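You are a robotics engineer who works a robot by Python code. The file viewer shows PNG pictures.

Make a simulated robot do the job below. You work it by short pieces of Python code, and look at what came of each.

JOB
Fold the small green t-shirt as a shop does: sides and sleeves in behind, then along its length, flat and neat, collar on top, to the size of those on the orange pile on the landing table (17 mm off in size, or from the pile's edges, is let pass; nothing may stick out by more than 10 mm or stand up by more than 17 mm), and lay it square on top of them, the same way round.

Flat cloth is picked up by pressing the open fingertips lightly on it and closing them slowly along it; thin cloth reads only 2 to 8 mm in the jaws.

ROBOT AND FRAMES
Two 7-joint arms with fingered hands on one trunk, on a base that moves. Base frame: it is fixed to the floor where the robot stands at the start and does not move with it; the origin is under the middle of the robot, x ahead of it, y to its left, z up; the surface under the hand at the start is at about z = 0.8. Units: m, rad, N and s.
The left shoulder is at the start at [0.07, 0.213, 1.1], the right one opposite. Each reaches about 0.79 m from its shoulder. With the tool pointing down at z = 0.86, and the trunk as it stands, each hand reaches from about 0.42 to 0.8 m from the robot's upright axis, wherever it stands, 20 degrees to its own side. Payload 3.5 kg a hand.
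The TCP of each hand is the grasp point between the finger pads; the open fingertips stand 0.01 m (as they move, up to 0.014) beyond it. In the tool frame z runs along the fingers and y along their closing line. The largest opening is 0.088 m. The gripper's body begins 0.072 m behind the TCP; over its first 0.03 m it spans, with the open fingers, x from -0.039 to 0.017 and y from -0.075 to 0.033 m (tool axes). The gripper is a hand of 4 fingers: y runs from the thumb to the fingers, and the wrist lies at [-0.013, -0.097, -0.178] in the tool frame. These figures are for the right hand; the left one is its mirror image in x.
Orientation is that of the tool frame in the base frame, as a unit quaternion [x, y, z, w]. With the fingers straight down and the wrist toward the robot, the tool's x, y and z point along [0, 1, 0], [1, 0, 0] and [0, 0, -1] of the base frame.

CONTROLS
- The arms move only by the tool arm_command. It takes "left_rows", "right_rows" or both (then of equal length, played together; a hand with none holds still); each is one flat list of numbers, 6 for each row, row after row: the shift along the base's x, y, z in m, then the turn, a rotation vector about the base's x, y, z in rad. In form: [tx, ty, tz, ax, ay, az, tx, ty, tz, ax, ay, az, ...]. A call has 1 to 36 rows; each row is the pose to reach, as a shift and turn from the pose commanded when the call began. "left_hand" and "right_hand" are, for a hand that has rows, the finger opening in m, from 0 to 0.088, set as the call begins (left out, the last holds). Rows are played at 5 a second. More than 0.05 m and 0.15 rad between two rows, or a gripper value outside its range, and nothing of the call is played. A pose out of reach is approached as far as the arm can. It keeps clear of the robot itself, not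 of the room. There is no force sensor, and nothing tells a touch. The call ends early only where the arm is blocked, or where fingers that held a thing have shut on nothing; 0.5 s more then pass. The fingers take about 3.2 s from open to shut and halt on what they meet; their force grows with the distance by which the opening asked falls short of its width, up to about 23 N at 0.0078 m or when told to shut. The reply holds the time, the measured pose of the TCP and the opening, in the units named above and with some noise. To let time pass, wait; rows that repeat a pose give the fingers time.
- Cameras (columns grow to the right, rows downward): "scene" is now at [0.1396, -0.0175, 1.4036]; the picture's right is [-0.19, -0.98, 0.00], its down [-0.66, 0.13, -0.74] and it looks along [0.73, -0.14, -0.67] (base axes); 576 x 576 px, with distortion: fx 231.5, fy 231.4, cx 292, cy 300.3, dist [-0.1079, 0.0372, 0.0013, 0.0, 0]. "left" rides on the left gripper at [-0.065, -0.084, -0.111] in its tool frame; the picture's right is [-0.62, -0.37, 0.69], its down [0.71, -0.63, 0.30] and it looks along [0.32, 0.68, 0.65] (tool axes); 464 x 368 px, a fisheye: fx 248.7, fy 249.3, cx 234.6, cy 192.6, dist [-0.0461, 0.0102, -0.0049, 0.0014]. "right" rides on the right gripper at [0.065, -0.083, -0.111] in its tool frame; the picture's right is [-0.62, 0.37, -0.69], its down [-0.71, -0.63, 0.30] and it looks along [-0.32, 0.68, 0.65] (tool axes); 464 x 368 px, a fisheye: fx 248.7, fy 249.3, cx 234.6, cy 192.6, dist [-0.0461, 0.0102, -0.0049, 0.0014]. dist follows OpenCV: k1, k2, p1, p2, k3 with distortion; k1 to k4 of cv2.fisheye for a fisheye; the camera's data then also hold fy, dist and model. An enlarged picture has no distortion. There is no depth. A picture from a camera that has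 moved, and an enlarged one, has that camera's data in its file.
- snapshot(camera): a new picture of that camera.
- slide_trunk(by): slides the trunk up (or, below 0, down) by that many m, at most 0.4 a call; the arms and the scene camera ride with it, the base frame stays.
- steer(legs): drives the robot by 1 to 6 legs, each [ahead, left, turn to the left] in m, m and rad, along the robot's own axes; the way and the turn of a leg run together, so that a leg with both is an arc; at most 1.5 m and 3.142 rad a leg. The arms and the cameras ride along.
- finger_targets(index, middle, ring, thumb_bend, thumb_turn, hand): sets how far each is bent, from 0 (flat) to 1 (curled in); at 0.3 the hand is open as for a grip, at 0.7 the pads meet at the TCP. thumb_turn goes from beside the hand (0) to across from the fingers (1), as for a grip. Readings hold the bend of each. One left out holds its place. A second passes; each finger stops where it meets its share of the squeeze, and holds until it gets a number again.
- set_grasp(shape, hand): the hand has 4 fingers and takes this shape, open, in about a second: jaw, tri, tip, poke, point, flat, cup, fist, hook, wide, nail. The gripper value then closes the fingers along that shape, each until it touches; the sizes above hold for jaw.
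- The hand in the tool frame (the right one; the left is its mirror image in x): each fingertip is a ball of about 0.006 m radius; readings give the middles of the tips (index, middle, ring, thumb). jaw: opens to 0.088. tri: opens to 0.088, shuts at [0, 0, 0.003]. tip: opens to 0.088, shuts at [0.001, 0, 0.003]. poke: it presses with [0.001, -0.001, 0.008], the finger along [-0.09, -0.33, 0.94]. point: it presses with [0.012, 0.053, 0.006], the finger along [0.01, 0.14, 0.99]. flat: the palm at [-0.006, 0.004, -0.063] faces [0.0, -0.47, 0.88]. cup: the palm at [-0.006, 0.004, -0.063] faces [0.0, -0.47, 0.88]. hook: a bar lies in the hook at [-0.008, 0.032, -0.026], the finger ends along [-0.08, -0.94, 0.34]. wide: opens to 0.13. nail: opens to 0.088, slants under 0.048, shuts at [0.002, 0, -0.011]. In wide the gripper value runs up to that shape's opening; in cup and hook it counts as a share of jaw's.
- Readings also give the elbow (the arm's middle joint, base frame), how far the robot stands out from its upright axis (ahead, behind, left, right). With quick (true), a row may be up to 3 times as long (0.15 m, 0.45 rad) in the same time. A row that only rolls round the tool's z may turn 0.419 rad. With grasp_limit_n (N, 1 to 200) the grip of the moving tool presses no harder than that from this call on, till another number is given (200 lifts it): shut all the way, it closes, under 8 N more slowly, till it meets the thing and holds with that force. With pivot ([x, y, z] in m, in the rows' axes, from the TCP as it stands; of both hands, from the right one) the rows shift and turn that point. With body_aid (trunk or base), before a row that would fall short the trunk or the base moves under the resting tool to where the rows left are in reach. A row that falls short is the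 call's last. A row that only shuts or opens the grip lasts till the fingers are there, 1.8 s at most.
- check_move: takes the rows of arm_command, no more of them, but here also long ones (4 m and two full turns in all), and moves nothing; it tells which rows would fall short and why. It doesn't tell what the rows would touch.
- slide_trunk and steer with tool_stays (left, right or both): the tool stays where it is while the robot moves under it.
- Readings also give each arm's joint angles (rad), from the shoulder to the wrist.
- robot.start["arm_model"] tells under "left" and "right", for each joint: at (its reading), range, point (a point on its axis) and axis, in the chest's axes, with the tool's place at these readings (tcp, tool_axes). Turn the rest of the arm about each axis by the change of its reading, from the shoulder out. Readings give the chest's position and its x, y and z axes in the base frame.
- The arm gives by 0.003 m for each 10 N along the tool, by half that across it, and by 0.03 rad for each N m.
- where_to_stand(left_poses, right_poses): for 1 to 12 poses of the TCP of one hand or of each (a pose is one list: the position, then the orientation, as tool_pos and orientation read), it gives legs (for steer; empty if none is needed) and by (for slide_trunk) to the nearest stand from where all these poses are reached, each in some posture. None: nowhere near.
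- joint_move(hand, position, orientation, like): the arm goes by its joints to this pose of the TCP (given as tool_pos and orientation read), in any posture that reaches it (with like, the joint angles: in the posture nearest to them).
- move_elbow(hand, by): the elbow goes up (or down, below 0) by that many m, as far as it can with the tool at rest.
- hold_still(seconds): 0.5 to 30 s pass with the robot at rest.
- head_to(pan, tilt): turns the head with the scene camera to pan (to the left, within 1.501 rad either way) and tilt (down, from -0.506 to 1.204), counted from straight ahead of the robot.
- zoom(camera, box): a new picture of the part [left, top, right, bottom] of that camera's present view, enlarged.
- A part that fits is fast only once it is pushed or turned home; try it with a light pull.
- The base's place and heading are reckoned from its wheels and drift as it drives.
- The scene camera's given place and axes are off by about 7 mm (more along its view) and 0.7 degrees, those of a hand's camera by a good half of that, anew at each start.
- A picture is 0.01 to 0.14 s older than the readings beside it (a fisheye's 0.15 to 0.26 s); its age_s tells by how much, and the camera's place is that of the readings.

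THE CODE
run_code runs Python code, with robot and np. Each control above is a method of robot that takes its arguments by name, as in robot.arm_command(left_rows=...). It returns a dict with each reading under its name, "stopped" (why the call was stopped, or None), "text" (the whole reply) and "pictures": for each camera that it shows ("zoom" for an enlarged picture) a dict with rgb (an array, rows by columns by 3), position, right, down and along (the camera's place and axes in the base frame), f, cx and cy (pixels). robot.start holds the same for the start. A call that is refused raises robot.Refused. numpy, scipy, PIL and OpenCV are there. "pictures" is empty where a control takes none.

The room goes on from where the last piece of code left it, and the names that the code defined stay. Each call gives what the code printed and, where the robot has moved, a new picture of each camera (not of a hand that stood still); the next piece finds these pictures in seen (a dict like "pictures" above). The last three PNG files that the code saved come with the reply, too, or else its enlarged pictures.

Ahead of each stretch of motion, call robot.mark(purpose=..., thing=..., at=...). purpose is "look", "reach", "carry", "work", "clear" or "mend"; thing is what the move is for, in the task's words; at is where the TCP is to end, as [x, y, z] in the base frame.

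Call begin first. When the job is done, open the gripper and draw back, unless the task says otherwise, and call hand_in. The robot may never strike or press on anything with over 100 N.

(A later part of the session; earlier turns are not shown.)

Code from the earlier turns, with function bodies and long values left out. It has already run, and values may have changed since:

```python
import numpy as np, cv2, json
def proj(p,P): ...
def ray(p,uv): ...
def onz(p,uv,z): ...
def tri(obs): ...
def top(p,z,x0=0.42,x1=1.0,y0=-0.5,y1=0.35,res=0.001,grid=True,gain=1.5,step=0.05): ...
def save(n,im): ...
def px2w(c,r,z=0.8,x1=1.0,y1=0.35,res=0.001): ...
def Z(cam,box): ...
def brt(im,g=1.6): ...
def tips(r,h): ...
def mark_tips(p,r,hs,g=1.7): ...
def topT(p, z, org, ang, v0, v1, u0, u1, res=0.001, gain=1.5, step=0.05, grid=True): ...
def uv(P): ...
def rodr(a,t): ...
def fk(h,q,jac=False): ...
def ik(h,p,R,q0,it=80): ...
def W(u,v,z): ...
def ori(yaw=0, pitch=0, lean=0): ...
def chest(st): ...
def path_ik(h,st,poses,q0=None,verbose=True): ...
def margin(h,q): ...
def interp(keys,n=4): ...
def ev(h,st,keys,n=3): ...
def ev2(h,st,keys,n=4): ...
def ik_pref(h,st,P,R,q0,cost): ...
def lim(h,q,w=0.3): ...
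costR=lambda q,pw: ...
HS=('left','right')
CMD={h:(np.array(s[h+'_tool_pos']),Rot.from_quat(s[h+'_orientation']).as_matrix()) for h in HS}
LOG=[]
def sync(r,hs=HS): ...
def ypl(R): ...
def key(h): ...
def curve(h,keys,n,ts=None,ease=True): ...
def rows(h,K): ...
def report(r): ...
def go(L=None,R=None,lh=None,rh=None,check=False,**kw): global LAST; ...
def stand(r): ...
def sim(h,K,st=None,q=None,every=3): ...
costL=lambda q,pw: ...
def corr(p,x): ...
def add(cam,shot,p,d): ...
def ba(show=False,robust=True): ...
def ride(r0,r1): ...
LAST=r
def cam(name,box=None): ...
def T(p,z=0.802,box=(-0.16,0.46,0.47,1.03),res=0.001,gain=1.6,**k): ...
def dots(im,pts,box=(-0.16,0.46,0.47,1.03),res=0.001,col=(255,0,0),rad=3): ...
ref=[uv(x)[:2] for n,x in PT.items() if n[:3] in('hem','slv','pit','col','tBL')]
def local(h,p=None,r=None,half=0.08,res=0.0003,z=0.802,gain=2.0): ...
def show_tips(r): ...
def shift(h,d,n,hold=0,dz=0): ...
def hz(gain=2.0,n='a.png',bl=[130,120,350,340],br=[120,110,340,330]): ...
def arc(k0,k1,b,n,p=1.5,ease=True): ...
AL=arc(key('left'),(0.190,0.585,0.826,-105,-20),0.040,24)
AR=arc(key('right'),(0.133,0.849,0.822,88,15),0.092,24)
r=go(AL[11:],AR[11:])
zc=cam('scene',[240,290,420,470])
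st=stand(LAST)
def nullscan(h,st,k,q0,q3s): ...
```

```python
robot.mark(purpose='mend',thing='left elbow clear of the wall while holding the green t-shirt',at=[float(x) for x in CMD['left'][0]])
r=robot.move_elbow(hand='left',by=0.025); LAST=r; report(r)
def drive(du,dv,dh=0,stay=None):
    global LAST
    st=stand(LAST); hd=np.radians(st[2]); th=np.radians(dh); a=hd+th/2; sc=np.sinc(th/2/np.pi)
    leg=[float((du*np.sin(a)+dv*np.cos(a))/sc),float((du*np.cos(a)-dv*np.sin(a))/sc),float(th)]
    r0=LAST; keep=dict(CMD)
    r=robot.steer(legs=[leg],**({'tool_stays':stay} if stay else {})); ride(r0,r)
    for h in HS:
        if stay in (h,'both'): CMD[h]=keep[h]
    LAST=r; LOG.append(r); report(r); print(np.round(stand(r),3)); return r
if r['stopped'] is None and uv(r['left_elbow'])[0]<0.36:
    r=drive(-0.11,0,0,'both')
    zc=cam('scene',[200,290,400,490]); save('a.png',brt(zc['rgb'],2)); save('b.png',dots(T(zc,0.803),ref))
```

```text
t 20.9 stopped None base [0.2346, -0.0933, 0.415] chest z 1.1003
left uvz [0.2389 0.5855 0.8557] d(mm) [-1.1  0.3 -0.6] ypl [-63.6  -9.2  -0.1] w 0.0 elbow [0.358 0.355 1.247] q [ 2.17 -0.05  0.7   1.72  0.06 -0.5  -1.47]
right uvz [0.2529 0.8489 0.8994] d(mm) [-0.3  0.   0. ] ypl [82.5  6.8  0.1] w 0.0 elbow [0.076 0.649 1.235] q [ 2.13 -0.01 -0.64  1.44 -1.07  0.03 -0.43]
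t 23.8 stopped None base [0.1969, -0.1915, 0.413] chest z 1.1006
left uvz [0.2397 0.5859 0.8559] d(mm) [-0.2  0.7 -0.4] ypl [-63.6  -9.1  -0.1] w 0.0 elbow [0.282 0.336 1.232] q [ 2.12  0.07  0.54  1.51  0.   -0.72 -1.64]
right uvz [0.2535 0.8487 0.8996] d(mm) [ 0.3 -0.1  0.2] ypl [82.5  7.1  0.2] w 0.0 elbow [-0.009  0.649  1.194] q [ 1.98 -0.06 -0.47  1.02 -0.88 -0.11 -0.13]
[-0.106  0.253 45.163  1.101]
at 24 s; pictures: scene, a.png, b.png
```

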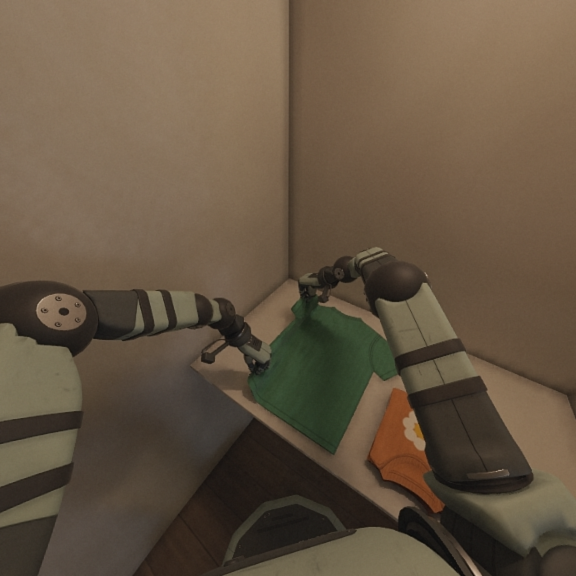

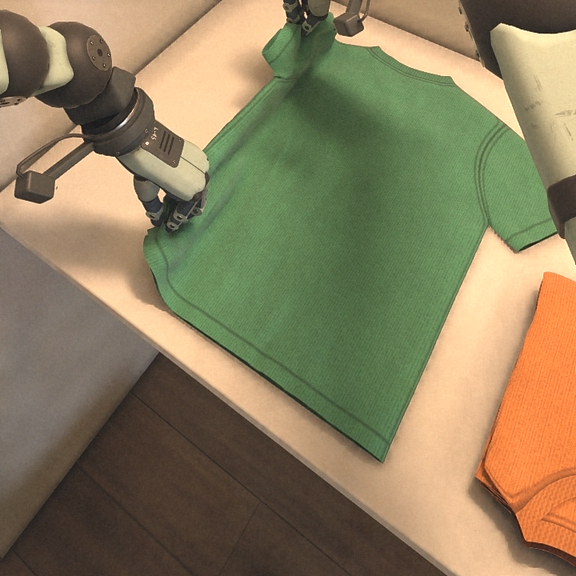

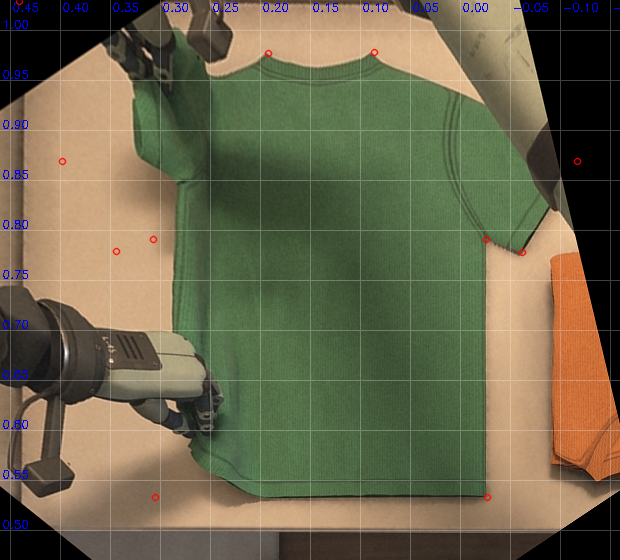

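```python
robot.mark(purpose='work',thing='fold the left side and sleeve of the green t-shirt in',at=[float(x) for x in W(0.133,0.849,0.822)])
r=go(AL[11:],AR[11:]); show_tips(r)
zc=cam('scene',[200,280,400,480]); save('a.png',brt(zc['rgb'],2)); save('b.png',dots(T(zc,0.805),ref))
```

```text
t 27.0 stopped None base [0.197, -0.1913, 0.413] chest z 1.1006
left uvz [0.1892 0.5855 0.8256] d(mm) [-0.8  0.5 -0.4] ypl [-104.9  -20.2   -0.1] w 0.0 elbow [0.195 0.395 1.234] q [ 2.17 -0.3   0.42  1.48 -0.09 -0.82 -2.06]
right uvz [0.1327 0.8488 0.822 ] d(mm) [-0.3 -0.2  0. ] ypl [87.8 14.9  0.2] w 0.0 elbow [-0.052  0.694  1.17 ] q [ 1.9   0.15 -0.56  1.35 -1.16  0.18 -0.67]
left tipz [ 0.0044  0.0044 -0.0001  0.0041] y [ 0.0047  0.0055 -0.0014 -0.0072] bend [0.68, 0.7, 0.72, 0.7, 1.0] world z [0.8199 0.8196 0.8261 0.8242]
right tipz [0.0036 0.0033 0.0004 0.0028] y [ 0.0021  0.0001 -0.0017 -0.0079] bend [0.7, 0.71, 0.72, 0.69, 1.0] world z [0.8191 0.8188 0.8211 0.8173]
at 27 s; pictures: scene, right, left, a.png, b.png
```

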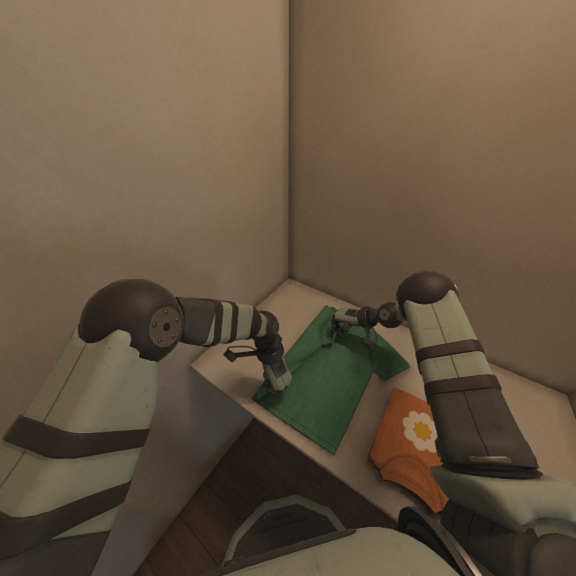

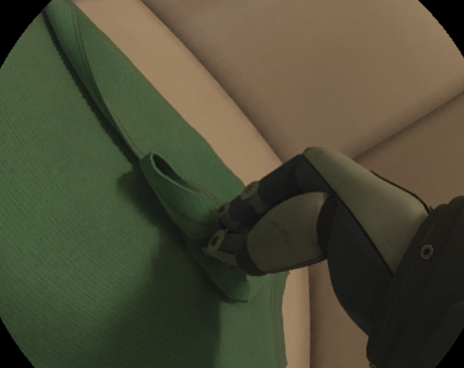

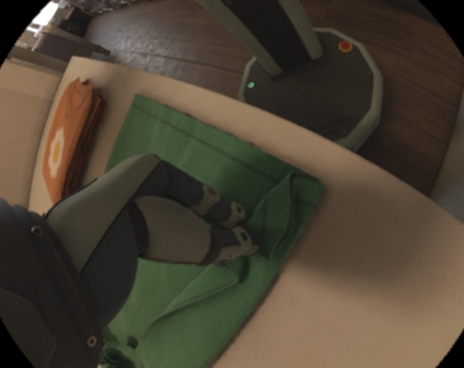

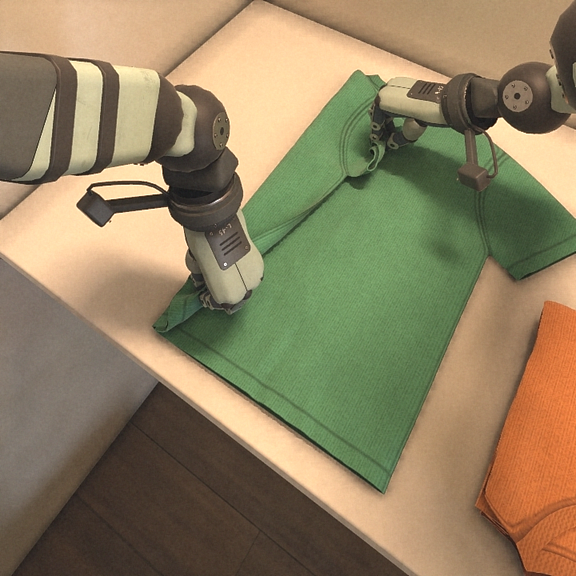

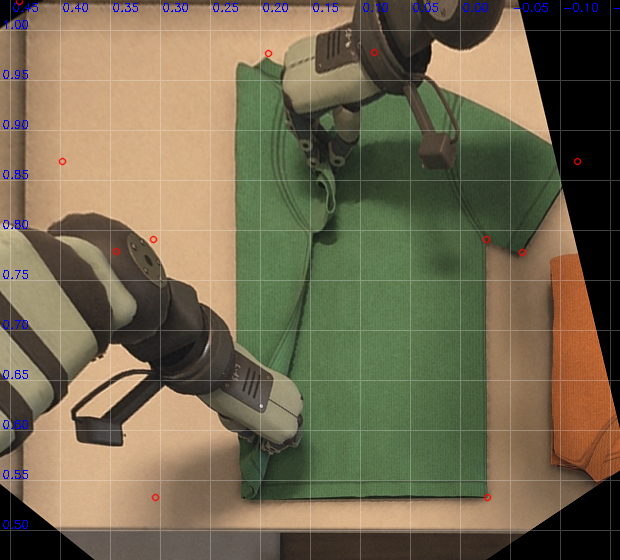

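```python
save('a.png',np.hstack([brt(Z('left',[160,140,340,320])['rgb'],2),brt(Z('right',[120,130,300,310])['rgb'],2)]))
save('b.png',np.hstack([brt(Z('scene',[240,355,310,425])['rgb'],2),brt(Z('scene',[295,295,365,365])['rgb'],2)]))
save('c.png',np.hstack([local('left',half=0.12,res=0.0005,z=0.806),local('right',half=0.12,res=0.0005,z=0.806)]))
```

```text
at 27 s; pictures: a.png, b.png, c.png
```

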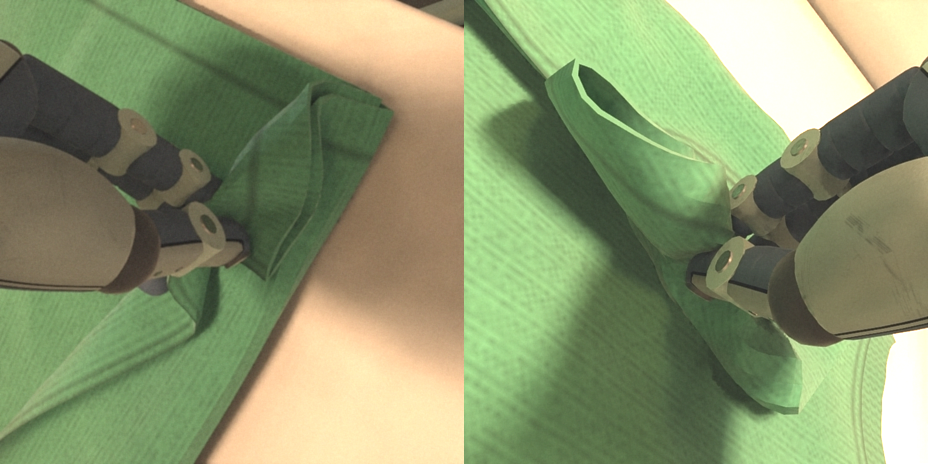

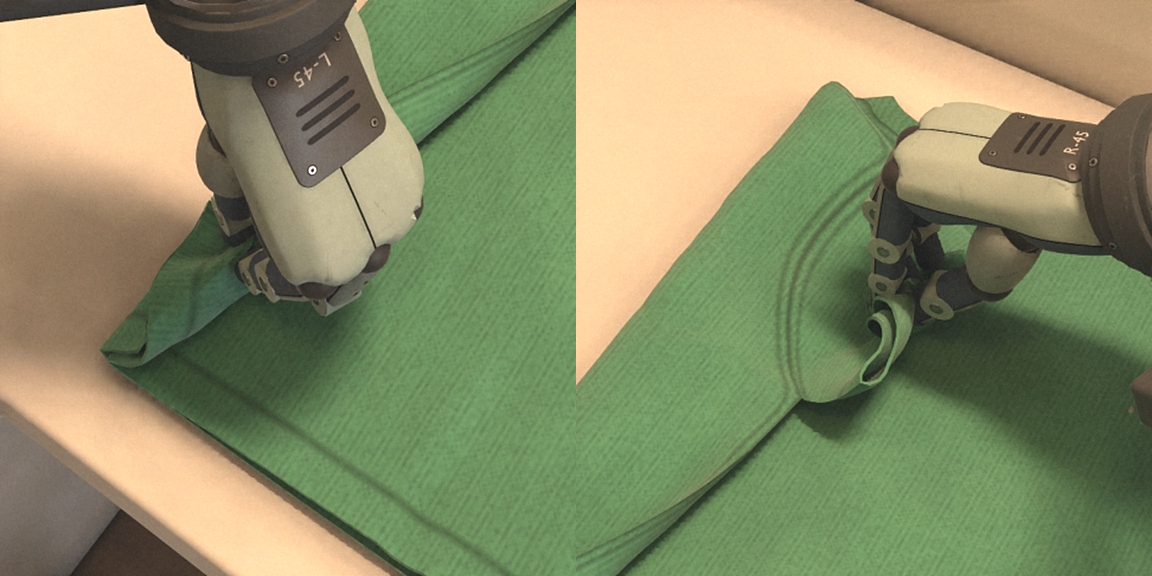

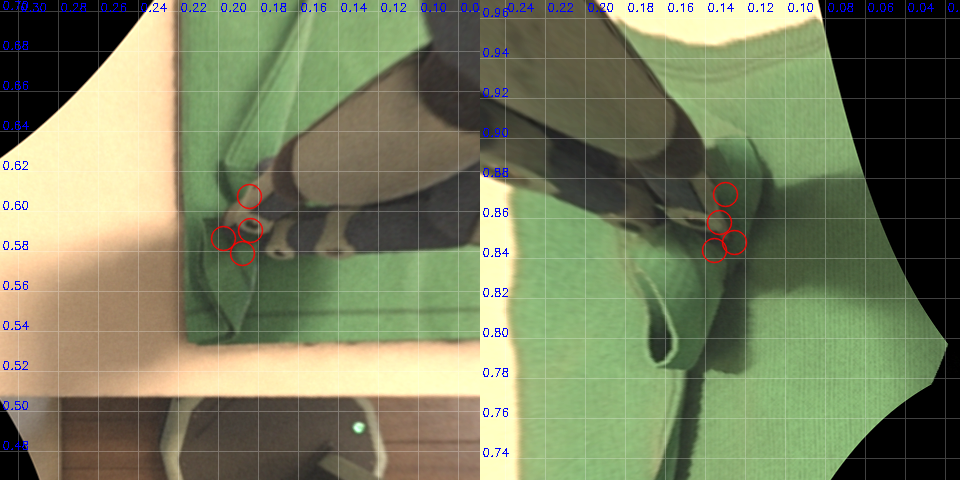

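```python
kl=key('left'); kr=key('right')
r=go(curve('left',[kl+[0.006,0,0.004,0,0,0],kl+[0.013,0,0.0,0,0,0]],4),curve('right',[kr+[0.004,0,0.004,0,0,0],kr+[0.008,0,0.0,0,0,0]],4))
zc=cam('scene',[200,280,400,480]); save('b.png',dots(T(zc,0.805),ref))
save('c.png',np.hstack([local('left',half=0.12,res=0.0005,z=0.806),local('right',half=0.12,res=0.0005,z=0.806)]))
```

```text
t 28.2 stopped None base [0.197, -0.1913, 0.413] chest z 1.1006
left uvz [0.2027 0.5857 0.826 ] d(mm) [-0.3  0.7  0. ] ypl [-104.8  -20.2   -0.1] w 0.0 elbow [0.201 0.394 1.231] q [ 2.15 -0.28  0.39  1.46 -0.1  -0.84 -2.08]
right uvz [0.1413 0.8488 0.8224] d(mm) [ 0.3 -0.2  0.4] ypl [87.8 14.8  0.2] w 0.0 elbow [-0.05   0.692  1.169] q [ 1.9   0.14 -0.54  1.33 -1.14  0.18 -0.65]
at 28 s; pictures: scene, right, left, b.png, c.png
```

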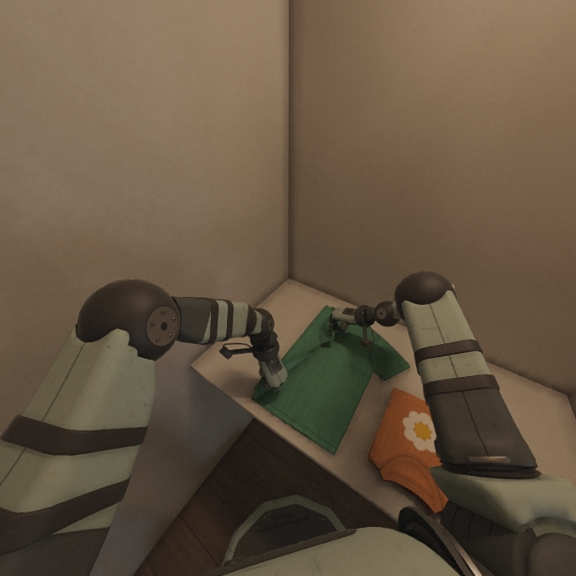

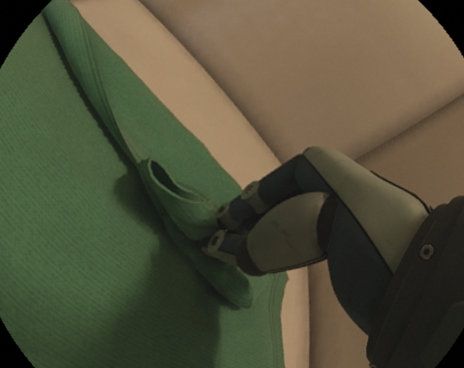

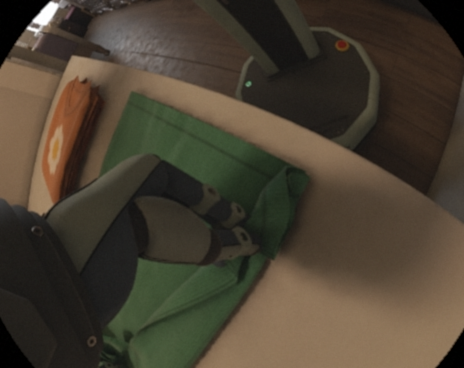

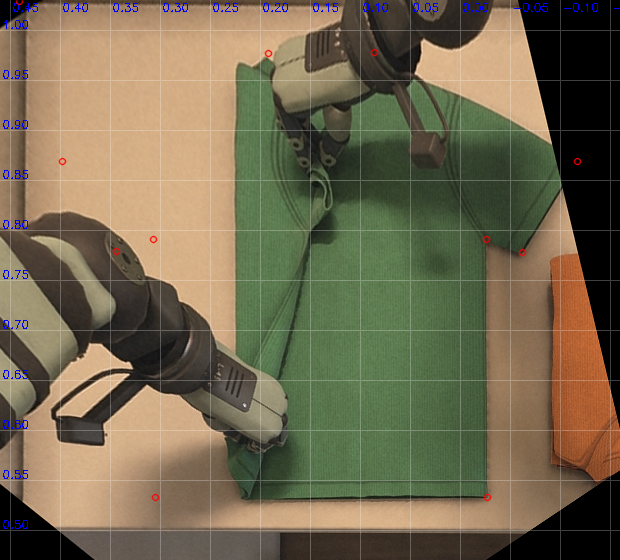

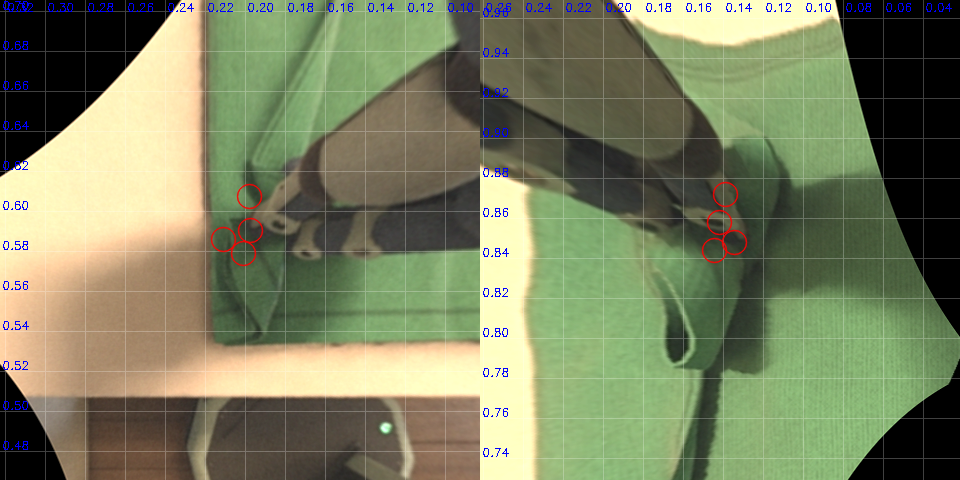

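```python
r=go(curve('left',[kl+[0.001,0,0.002,0,0,0]],3),curve('right',[kr+[0.001,0,0.002,0,0,0]],3))
robot.mark(purpose='clear',thing='let go of the left flap of the green t-shirt',at=[float(x) for x in W(0.11,0.849,0.83)])
kl=key('left'); kr=key('right')
r=go(curve('left',[kl+[-0.016,-0.004,0.006,0,0,0]],6,ease=False),curve('right',[kr+[-0.016,0,0.002,0,0,0]],6,ease=False),lh=0.03,rh=0.03)
zc=cam('scene',[200,280,400,480]); save('b.png',dots(T(zc,0.805),ref))
save('a.png',np.hstack([brt(Z('left',[140,120,360,340])['rgb'],2),brt(Z('right',[100,110,320,330])['rgb'],2)]))
```

```text
t 29.1 stopped None base [0.197, -0.1913, 0.413] chest z 1.1006
left uvz [0.1906 0.586  0.8278] d(mm) [-0.4  1.  -0.2] ypl [-104.8  -20.2   -0.1] w 0.0 elbow [0.195 0.395 1.235] q [ 2.17 -0.3   0.42  1.48 -0.09 -0.83 -2.06]
right uvz [0.1337 0.8488 0.8243] d(mm) [-0.3 -0.2  0.3] ypl [87.8 14.9  0.2] w 0.0 elbow [-0.053  0.693  1.172] q [ 1.91  0.15 -0.56  1.35 -1.15  0.18 -0.67]
t 30.9 stopped None base [0.197, -0.1913, 0.413] chest z 1.1006
left uvz [0.1747 0.5813 0.8339] d(mm) [-0.3  0.3 -0.1] ypl [-104.9  -20.2   -0.1] w 0.0313 elbow [0.188 0.393 1.244] q [ 2.21 -0.31  0.45  1.53 -0.09 -0.8  -2.03]
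right uvz [0.1181 0.8492 0.8262] d(mm) [0.1 0.2 0.2] ypl [87.8 14.9  0.2] w 0.0309 elbow [-0.059  0.697  1.175] q [ 1.92  0.17 -0.58  1.39 -1.19  0.17 -0.71]
at 31 s; pictures: scene, right, left, b.png, a.png
```

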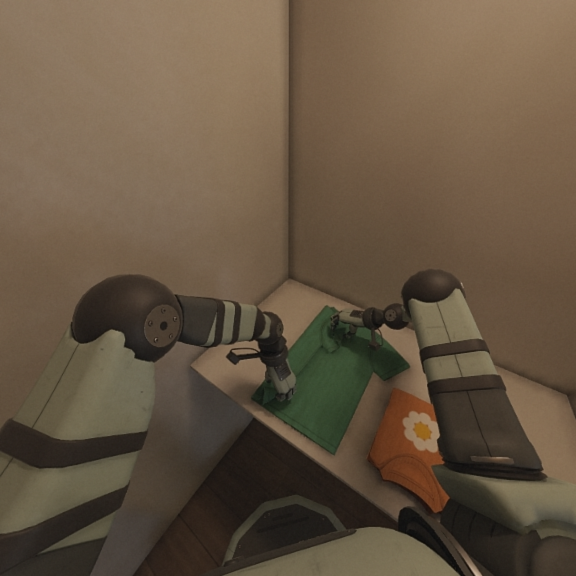

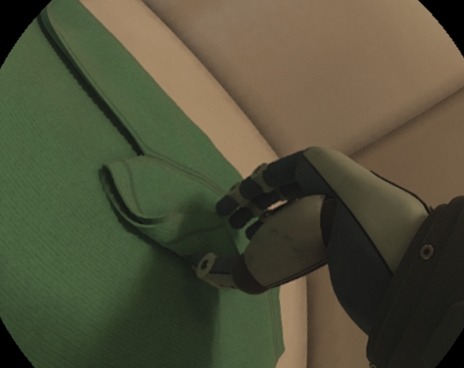

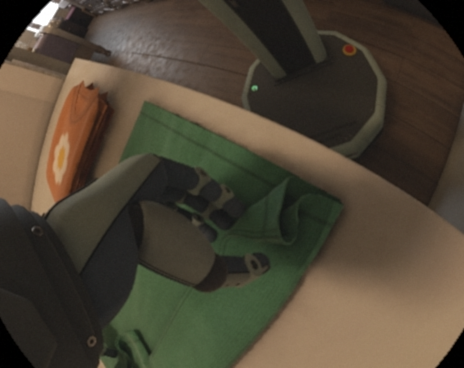

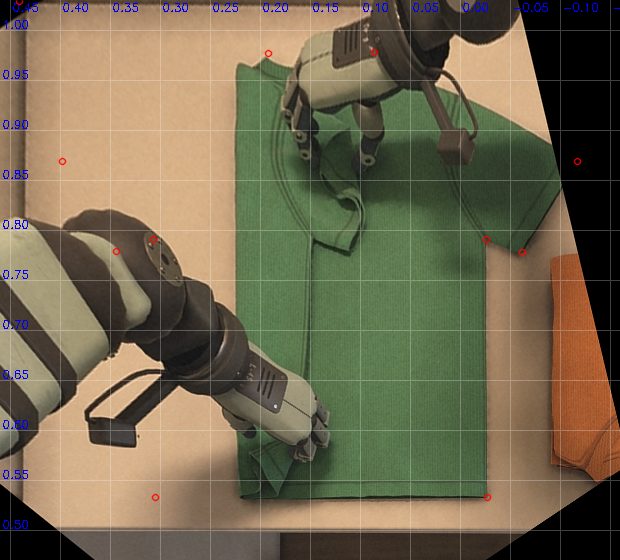

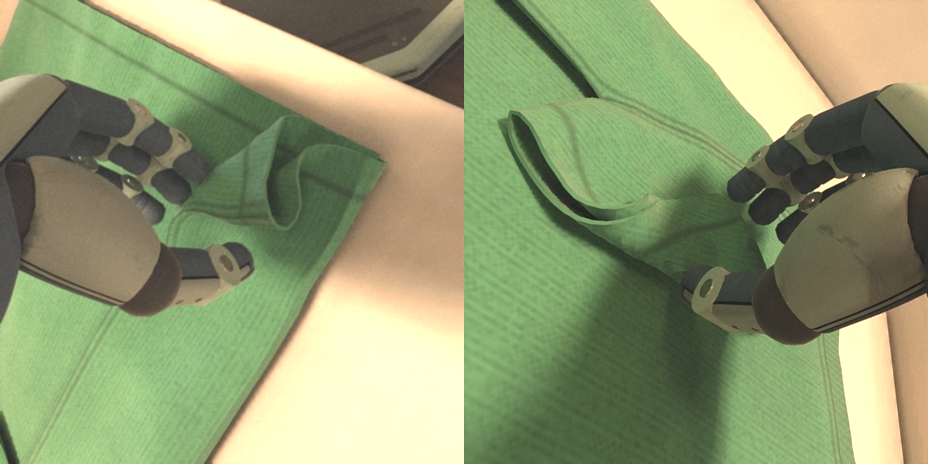

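```python
za=cam('scene',[240,365,300,425]); zb=cam('scene',[305,305,365,365]); zl=cam('left',[180,150,340,310]); zr=cam('right',[90,130,270,310])
save('a.png',np.hstack([brt(za['rgb'],2.2),brt(zb['rgb'],2.2)])); save('b.png',np.hstack([brt(zl['rgb'],2),brt(zr['rgb'],2)]))
save('c.png',np.hstack([local('left',half=0.08,res=0.0003,z=0.812),local('right',half=0.08,res=0.0003,z=0.806)]))
for h in HS: print(uv(tips(LAST,h)).round(4).tolist())
```

```text
[[0.1579, 0.5713, 0.8239], [0.1532, 0.5848, 0.8235], [0.1494, 0.5983, 0.8262], [0.1952, 0.5867, 0.8395]]
[[0.1397, 0.845, 0.8277], [0.1388, 0.8597, 0.8287], [0.1386, 0.8733, 0.8313], [0.0981, 0.8481, 0.8189]]
at 31 s; pictures: a.png, b.png, c.png
```

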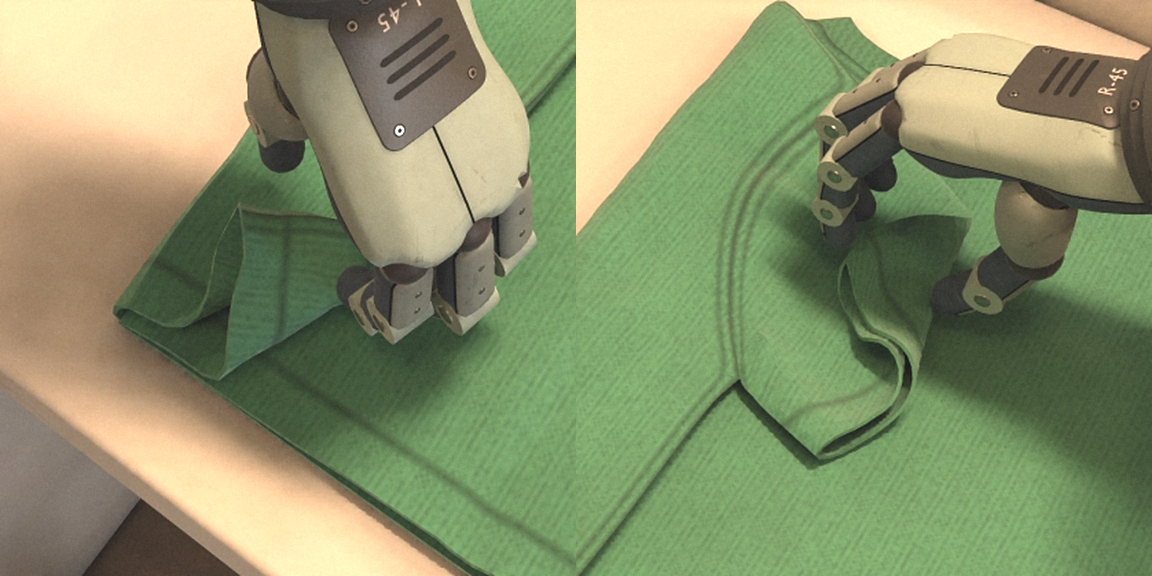

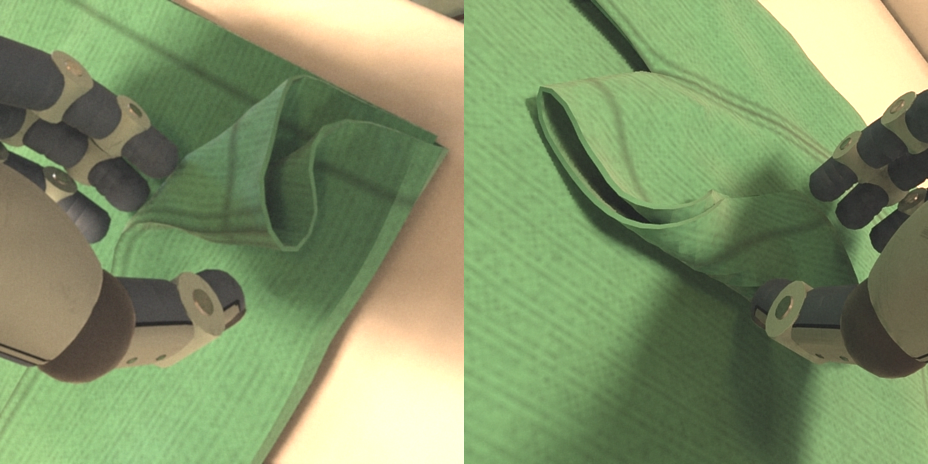

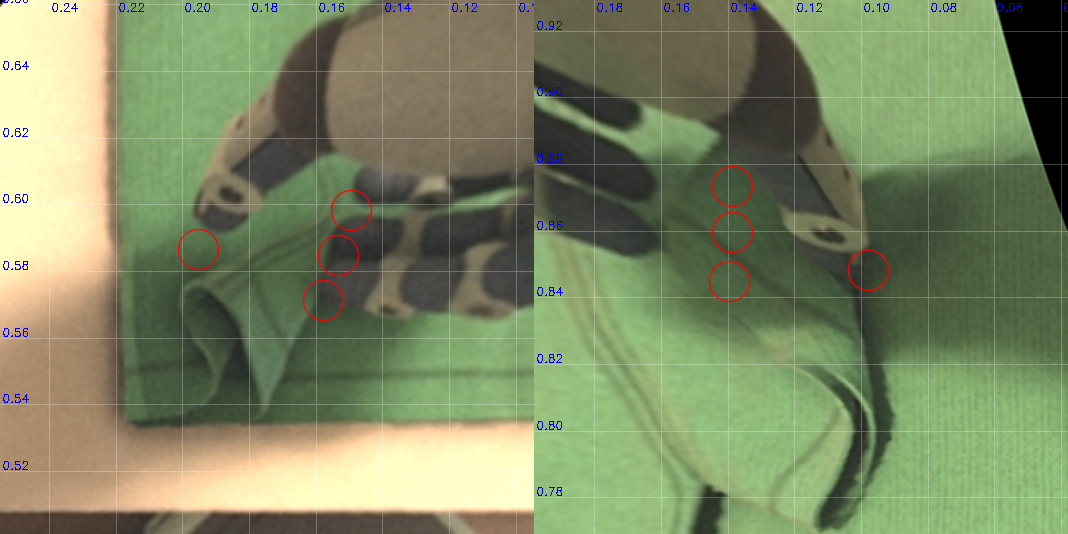

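```python
for n,o in dict(cornertip=[(za,(241,207)),(zl,(287,250))],hemfold=[(za,(118,312)),(zl,(443,147))],hemear=[(za,(222,377)),(zl,(300,76))],slvtip=[(zb,(269,265)),(zr,(248,193))],slvbot=[(zb,(243,460)),(zr,(77,90))],pit=[(zb,(164,381)),(zr,(184,71))]).items():
    X,e=tri(o); print(n,uv(X).round(4),e)
def tcp_for(h,i,P,ypl_):
    R=ori(*ypl_); return np.r_[uv(W(*P)-R@np.array(LAST[h+'_fingertips'][i])),ypl_]
kL=[tcp_for('left',3,(0.212,0.588,0.823),(-95,3,0)),tcp_for('left',3,(0.185,0.562,0.820),(-92,6,0)),tcp_for('left',3,(0.135,0.535,0.819),(-88,6,0))]
kR=[tcp_for('right',0,(0.156,0.830,0.816),(88,-3,0)),tcp_for('right',0,(0.125,0.834,0.8135),(88,-8,0)),tcp_for('right',0,(0.05,0.852,0.8125),(86,-8,0))]
KL=curve('left',kL,16,ts=[0,0.35,0.6,1]); KR=curve('right',kR,16,ts=[0,0.35,0.55,1])
sim('left',KL); sim('right',KR)
for h,K in (('left',KL),('right',KR)):
    print(h,[np.round([uv(W(*k[:3])+ori(*k[3:])@np.array(LAST[h+'_fingertips'][i]))[2] for i in (0,3)],3).tolist() for k in K])
```

```text
cornertip [0.2014 0.5714 0.8254] [0.0011, 0.0011]
hemfold [0.2169 0.5336 0.8077] [0.0015, 0.0015]
hemear [0.1792 0.5347 0.8121] [0.0015, 0.0015]
slvtip [0.127  0.8295 0.8185] [0.014, 0.014]
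slvbot [0.1066 0.7719 0.8127] [0.001, 0.001]
pit [0.1425 0.7854 0.8108] [0.0021, 0.0021]
l 0 [   0.178    0.582    0.833 -103.942  -17.311    0.   ] e 0.0 q [ 2.16 -0.28  0.45  1.48 -0.11 -0.85 -2.03] elb [0.2  0.39 1.24] j5 [0.22 0.55 1.08]
l 3 [  0.189   0.586   0.829 -98.828  -4.582   0.   ] e 0.0 q [ 2.   -0.13  0.49  1.32 -0.17 -1.02 -1.99] elb [0.25 0.38 1.2 ] j5 [0.28 0.56 1.06]
l 6 [  0.187   0.583   0.826 -94.05    4.194   0.   ] e 0.0 q [ 1.9  -0.02  0.55  1.27 -0.2  -1.08 -1.95] elb [0.28 0.37 1.17] j5 [0.3  0.54 1.04]
l 9 [  0.156   0.556   0.824 -91.261   6.      0.   ] e 0.0 q [ 1.96  0.03  0.56  1.5  -0.2  -0.91 -1.92] elb [0.29 0.36 1.19] j5 [0.29 0.52 1.04]
l 12 [  0.129   0.542   0.823 -89.107   6.      0.   ] e 0.0 q [ 2.    0.03  0.58  1.64 -0.19 -0.79 -1.9 ] elb [0.29 0.35 1.2 ] j5 [0.27 0.5  1.04]
l 15 [  0.114   0.536   0.823 -88.      6.      0.   ] e 0.0 q [ 2.01  0.03  0.6   1.7  -0.18 -0.72 -1.87] elb [0.28 0.35 1.21] j5 [0.25 0.5  1.04]
r 0 [ 0.122  0.847  0.825 88.    13.115 -0.   ] e 0.0 q [ 1.92  0.15 -0.59  1.38 -1.17  0.15 -0.68] elb [-0.05  0.69  1.18] j5 [-0.06  0.86  1.03]
r 3 [ 0.133  0.838  0.823 88.     4.045 -0.   ] e 0.0 q [ 1.95  0.03 -0.6   1.37 -1.06  0.06 -0.55] elb [-0.03  0.67  1.19] j5 [-0.02  0.85  1.05]
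r 6 [ 0.13   0.835  0.821 88.    -5.198  0.   ] e 0.0 q [ 1.95 -0.04 -0.63  1.33 -1.   -0.08 -0.44] elb [-0.01  0.66  1.19] j5 [0.01 0.84 1.07]
r 9 [ 0.086  0.842  0.82  87.831 -8.     0.   ] e 0.0 q [ 1.97 -0.01 -0.69  1.4  -1.03 -0.1  -0.52] elb [-0.02  0.66  1.19] j5 [-0.03  0.85  1.07]
r 12 [ 0.05   0.85   0.82  86.839 -8.     0.   ] e 0.0 q [ 1.98  0.04 -0.74  1.45 -1.07 -0.09 -0.6 ] elb [-0.03  0.67  1.2 ] j5 [-0.06  0.85  1.07]
r 15 [ 0.029  0.856  0.819 86.    -8.     0.   ] e 0.0 q [ 1.98  0.08 -0.76  1.47 -1.09 -0.09 -0.63] elb [-0.04  0.68  1.2 ] j5 [-0.08  0.86  1.07]
left [[0.824, 0.838], [0.824, 0.835], [0.824, 0.832], [0.824, 0.829], [0.825, 0.826], [0.825, 0.823], [0.824, 0.822], [0.824, 0.821], [0.824, 0.82], [0.823, 0.82], [0.823, 0.819], [0.823, 0.819], [0.823, 0.819], [0.823, 0.819], [0.823, 0.819], [0.823, 0.819]]
right [[0.826, 0.819], [0.825, 0.819], [0.822, 0.819], [0.82, 0.819], [0.818, 0.82], [0.816, 0.82], [0.815, 0.821], [0.814, 0.821], [0.813, 0.821], [0.813, 0.821], [0.813, 0.821], [0.813, 0.821], [0.813, 0.821], [0.813, 0.821], [0.813, 0.821], [0.812, 0.82]]
at 31 s; pictures: none, as the robot has not moved
```

```python
print(uv(onz(zb,(269,265),0.816)))
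kR=[tcp_for('right',0,(0.160,0.832,0.816),(88,-3,0)),tcp_for('right',0,(0.130,0.836,0.8130),(88,-8,0)),tcp_for('right',0,(0.05,0.854,0.8125),(86,-8,0))]
KR=curve('right',kR,16,ts=[0,0.35,0.55,1])
robot.mark(purpose='work',thing='smooth the left sleeve tip and hem corner of the green t-shirt',at=[float(x) for x in W(*KR[-1][:3])])
r=go(KL,KR)
zc=cam('scene',[200,280,400,480]); save('b.png',dots(T(zc,0.805),ref))
save('a.png',np.hstack([brt(Z('left',[140,120,360,340])['rgb'],2),brt(Z('right',[100,80,320,300])['rgb'],2)]))
```

```text
[[0.13553681 0.84815432 0.816     ]]
t 35.1 stopped None base [0.197, -0.1913, 0.413] chest z 1.0995
left uvz [0.1136 0.5365 0.8232] d(mm) [ 0.1  0.6 -0.2] ypl [-88.3   5.9  -0.3] w 0.0313 elbow [0.284 0.35  1.204] q [ 2.02  0.04  0.61  1.71 -0.16 -0.72 -1.89]
right uvz [0.0296 0.8576 0.8199] d(mm) [0.1 0.1 0.5] ypl [86.  -8.1  0. ] w 0.0309 elbow [-0.042  0.678  1.197] q [ 1.98  0.07 -0.77  1.47 -1.1  -0.08 -0.62]
at 35 s; pictures: scene, right, left, b.png, a.png
```

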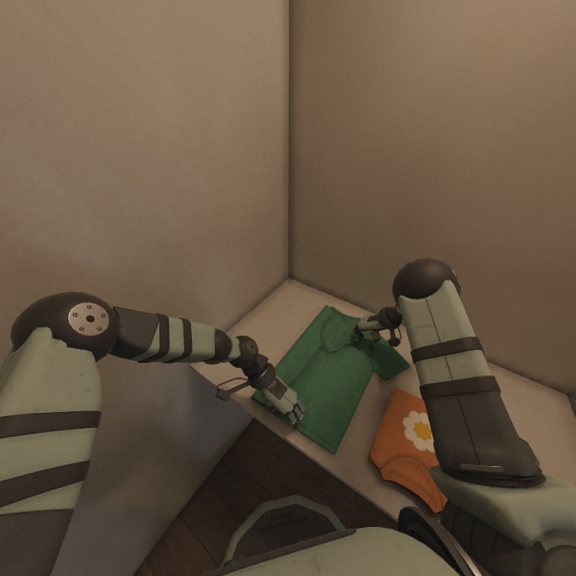

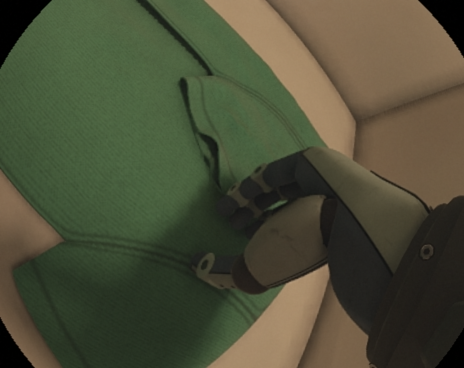

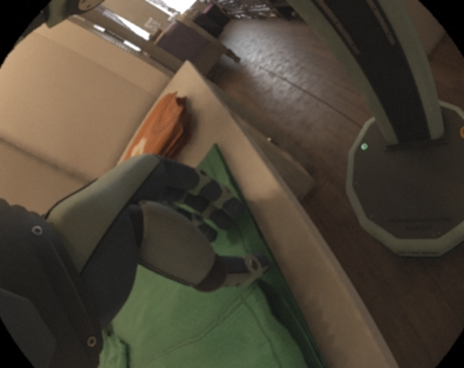

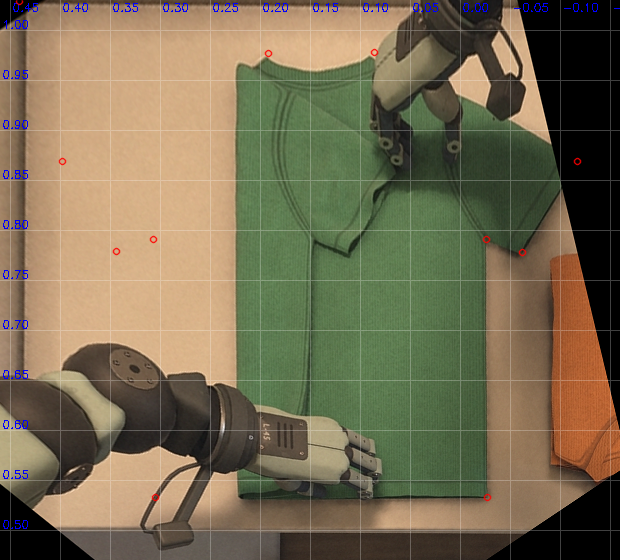

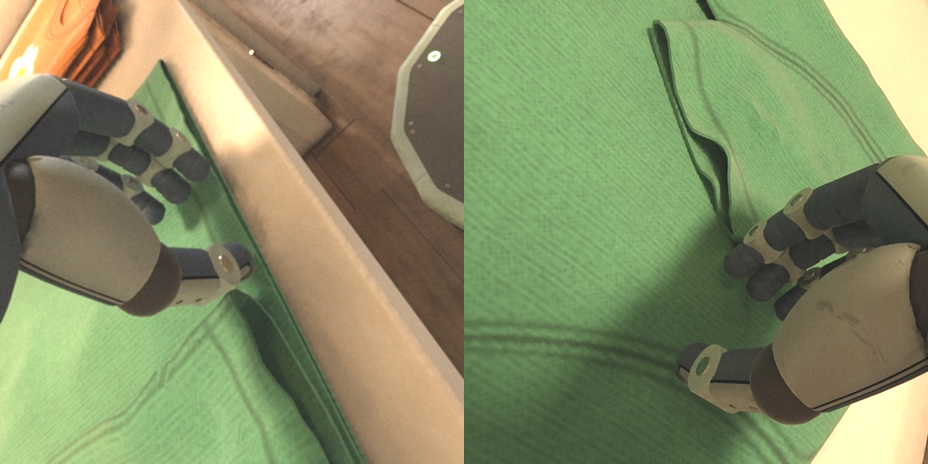

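```python
KL=curve('left',[(0.06,0.543,0.835,-89,3),(0.002,0.550,0.823,-90,0)],9)
KR=curve('right',[(-0.03,0.862,0.832,89,-4),(-0.088,0.866,0.818,92,0)],9)
sim('left',KL,every=4); sim('right',KR,every=4)
robot.mark(purpose='reach',thing='right sleeve and right hem corner of the green t-shirt',at=[float(x) for x in W(-0.088,0.866,0.807)])
r=go(KL,KR); show_tips(r)
save('a.png',np.hstack([local('left'),local('right')]))
zc=cam('scene',[200,280,400,480]); save('b.png',dots(T(zc,0.805),ref))
```

```text
l 0 [  0.107   0.537   0.826 -88.124   5.627   0.   ] e 0.0 q [ 2.02  0.03  0.62  1.72 -0.15 -0.71 -1.87] elb [0.28 0.35 1.21] j5 [0.25 0.5  1.04]
l 4 [  0.05    0.544   0.835 -89.184   2.448   0.   ] e 0.0 q [ 2.07 -0.09  0.73  1.76 -0.1  -0.6  -1.77] elb [0.25 0.37 1.22] j5 [0.19 0.51 1.06]
l 8 [  0.002   0.55    0.823 -90.      0.      0.   ] e 0.0 q [ 2.06 -0.23  0.79  1.74 -0.06 -0.52 -1.7 ] elb [0.22 0.39 1.21] j5 [0.13 0.53 1.05]
r 0 [ 0.023  0.858  0.822 86.346 -7.539  0.   ] e 0.0 q [ 1.99  0.1  -0.78  1.47 -1.12 -0.09 -0.65] elb [-0.05  0.68  1.2 ] j5 [-0.09  0.86  1.07]
r 4 [-0.038  0.863  0.832 89.432 -3.423  0.   ] e 0.0 q [ 2.01  0.25 -0.87  1.52 -1.26 -0.11 -0.86] elb [-0.09  0.7   1.2 ] j5 [-0.17  0.87  1.07]
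r 8 [-0.088  0.866  0.818 92.     0.     0.   ] e 0.0 q [ 1.97  0.42 -0.9   1.46 -1.36 -0.14 -1.01] elb [-0.13  0.73  1.18] j5 [-0.23  0.88  1.05]
t 37.4 stopped None base [0.197, -0.1913, 0.413] chest z 1.101
left uvz [0.0014 0.5508 0.8225] d(mm) [-0.6  0.8 -0.5] ypl [-89.6   0.2  -0.1] w 0.0313 elbow [0.216 0.395 1.214] q [ 2.06 -0.22  0.78  1.75 -0.07 -0.51 -1.7 ]
right uvz [-0.0872  0.866   0.8183] d(mm) [0.8 0.  0.3] ypl [91.9  0.  -0.1] w 0.0309 elbow [-0.155  0.725  1.203] q [ 2.07  0.48 -0.78  1.52 -1.18 -0.24 -1.09]
left tipz [0.0029 0.0029 0.0002 0.0021] y [ 0.0211  0.0223  0.0215 -0.0218] bend [0.56, 0.56, 0.56, 0.56, 1.0] world z [0.8197 0.8197 0.8224 0.8203]
right tipz [0.004  0.003  0.0005 0.0019] y [ 0.021   0.021   0.022  -0.0213] bend [0.56, 0.56, 0.56, 0.55, 1.0] world z [0.8143 0.8153 0.8179 0.8164]
at 37 s; pictures: scene, right, left, a.png, b.png
```

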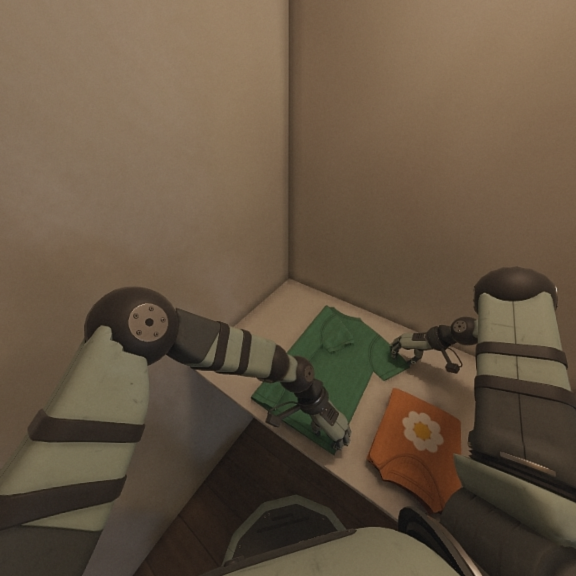

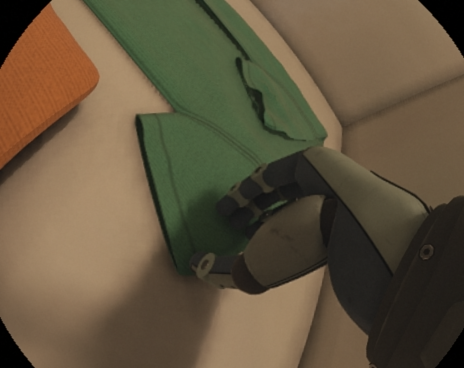

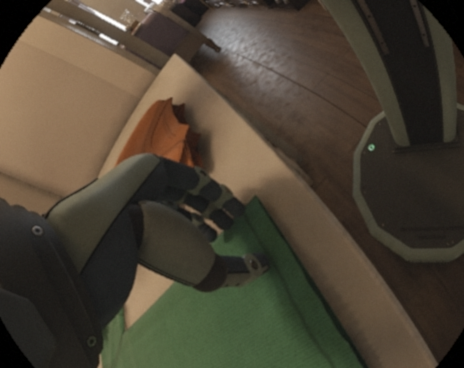

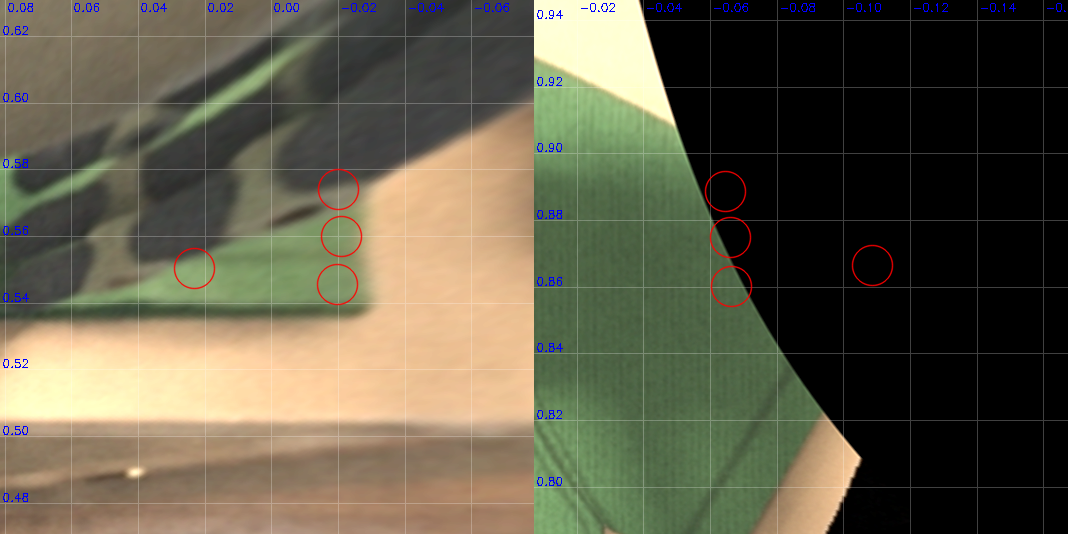

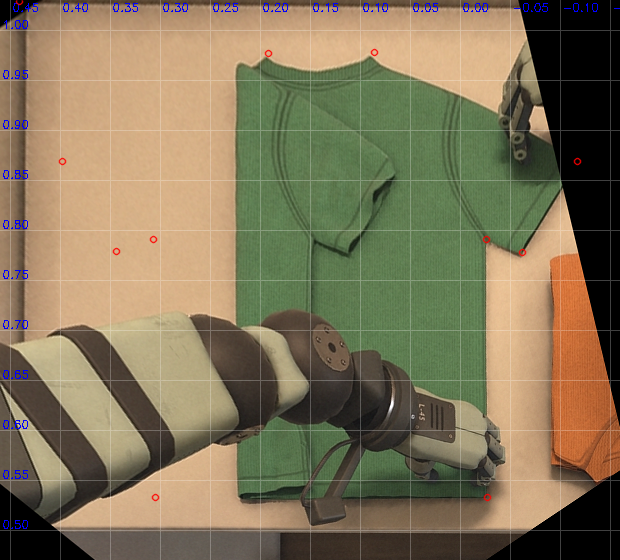

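```python
def local(h,p=None,r=None,half=0.08,res=0.0003,z=0.802,gain=2.0):
    r=r or LAST; p=p or cam(h); c=uv(r[h+'_tool_pos']); box=(c[0]-half,c[0]+half,c[1]-half,c[1]+half)
    im=T(p,z,box,res,gain,step=0.02); return dots(im,uv(tips(r,h))[:,:2],box,res,rad=int(0.006/res))
report(LAST)
save('a.png',np.hstack([local('left',z=0.804),local('right',z=0.799)]))
```

```text
t 37.4 stopped None base [0.197, -0.1913, 0.413] chest z 1.101
left uvz [0.0014 0.5508 0.8225] d(mm) [-0.6  0.8 -0.5] ypl [-89.6   0.2  -0.1] w 0.0313 elbow [0.216 0.395 1.214] q [ 2.06 -0.22  0.78  1.75 -0.07 -0.51 -1.7 ]
right uvz [-0.0872  0.866   0.8183] d(mm) [0.8 0.  0.3] ypl [91.9  0.  -0.1] w 0.0309 elbow [-0.155  0.725  1.203] q [ 2.07  0.48 -0.78  1.52 -1.18 -0.24 -1.09]
at 37 s; pictures: a.png
```

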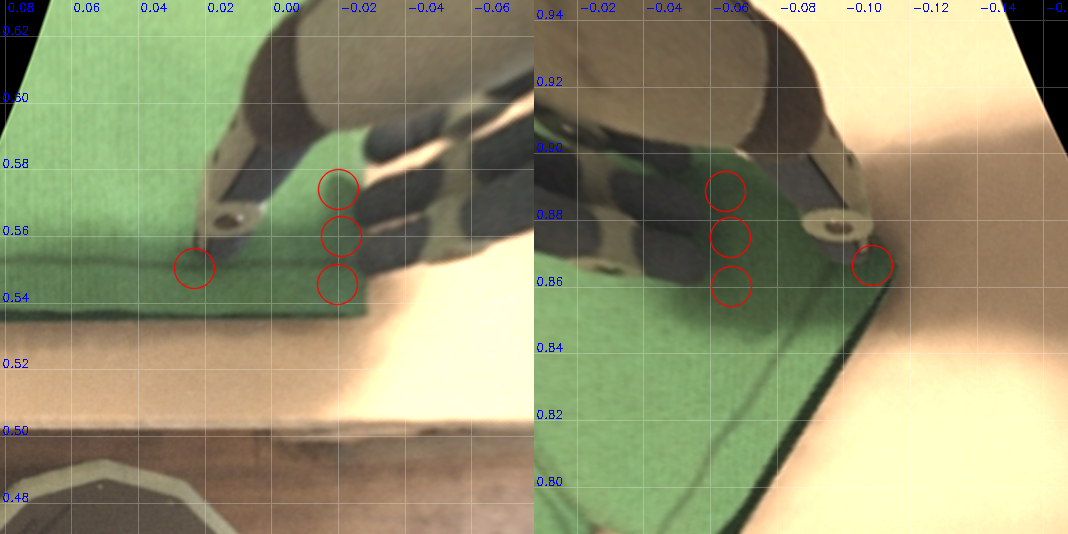

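```python
r=go(curve('left',[(0.000,0.550,0.8108,-90)],4),curve('right',[(-0.0865,0.866,0.8062,92)],4)); show_tips(r); hz()
```

```text
t 38.4 stopped None base [0.197, -0.1913, 0.413] chest z 1.101
left uvz [-0.0009  0.5507  0.8123] d(mm) [-0.9  0.7  1.5] ypl [-89.7   0.2   0.2] w 0.0316 elbow [0.215 0.4   1.207] q [ 2.03 -0.24  0.77  1.74 -0.07 -0.49 -1.7 ]
right uvz [-0.0857  0.8656  0.8086] d(mm) [ 0.8 -0.4  2.4] ypl [91.9  0.1 -0.1] w 0.0309 elbow [-0.155  0.728  1.195] q [ 2.04  0.49 -0.75  1.51 -1.18 -0.22 -1.1 ]
left tipz [0.0029 0.0025 0.0002 0.0021] y [ 0.0211  0.021   0.0215 -0.0218] bend [0.56, 0.56, 0.56, 0.55, 1.0] world z [0.8095 0.8099 0.8122 0.8101]
right tipz [0.0036 0.003  0.0005 0.0019] y [ 0.0201  0.021   0.022  -0.0213] bend [0.57, 0.57, 0.56, 0.55, 1.0] world z [0.805  0.8057 0.8082 0.8067]
at 38 s; pictures: scene, right, left, a.png
```

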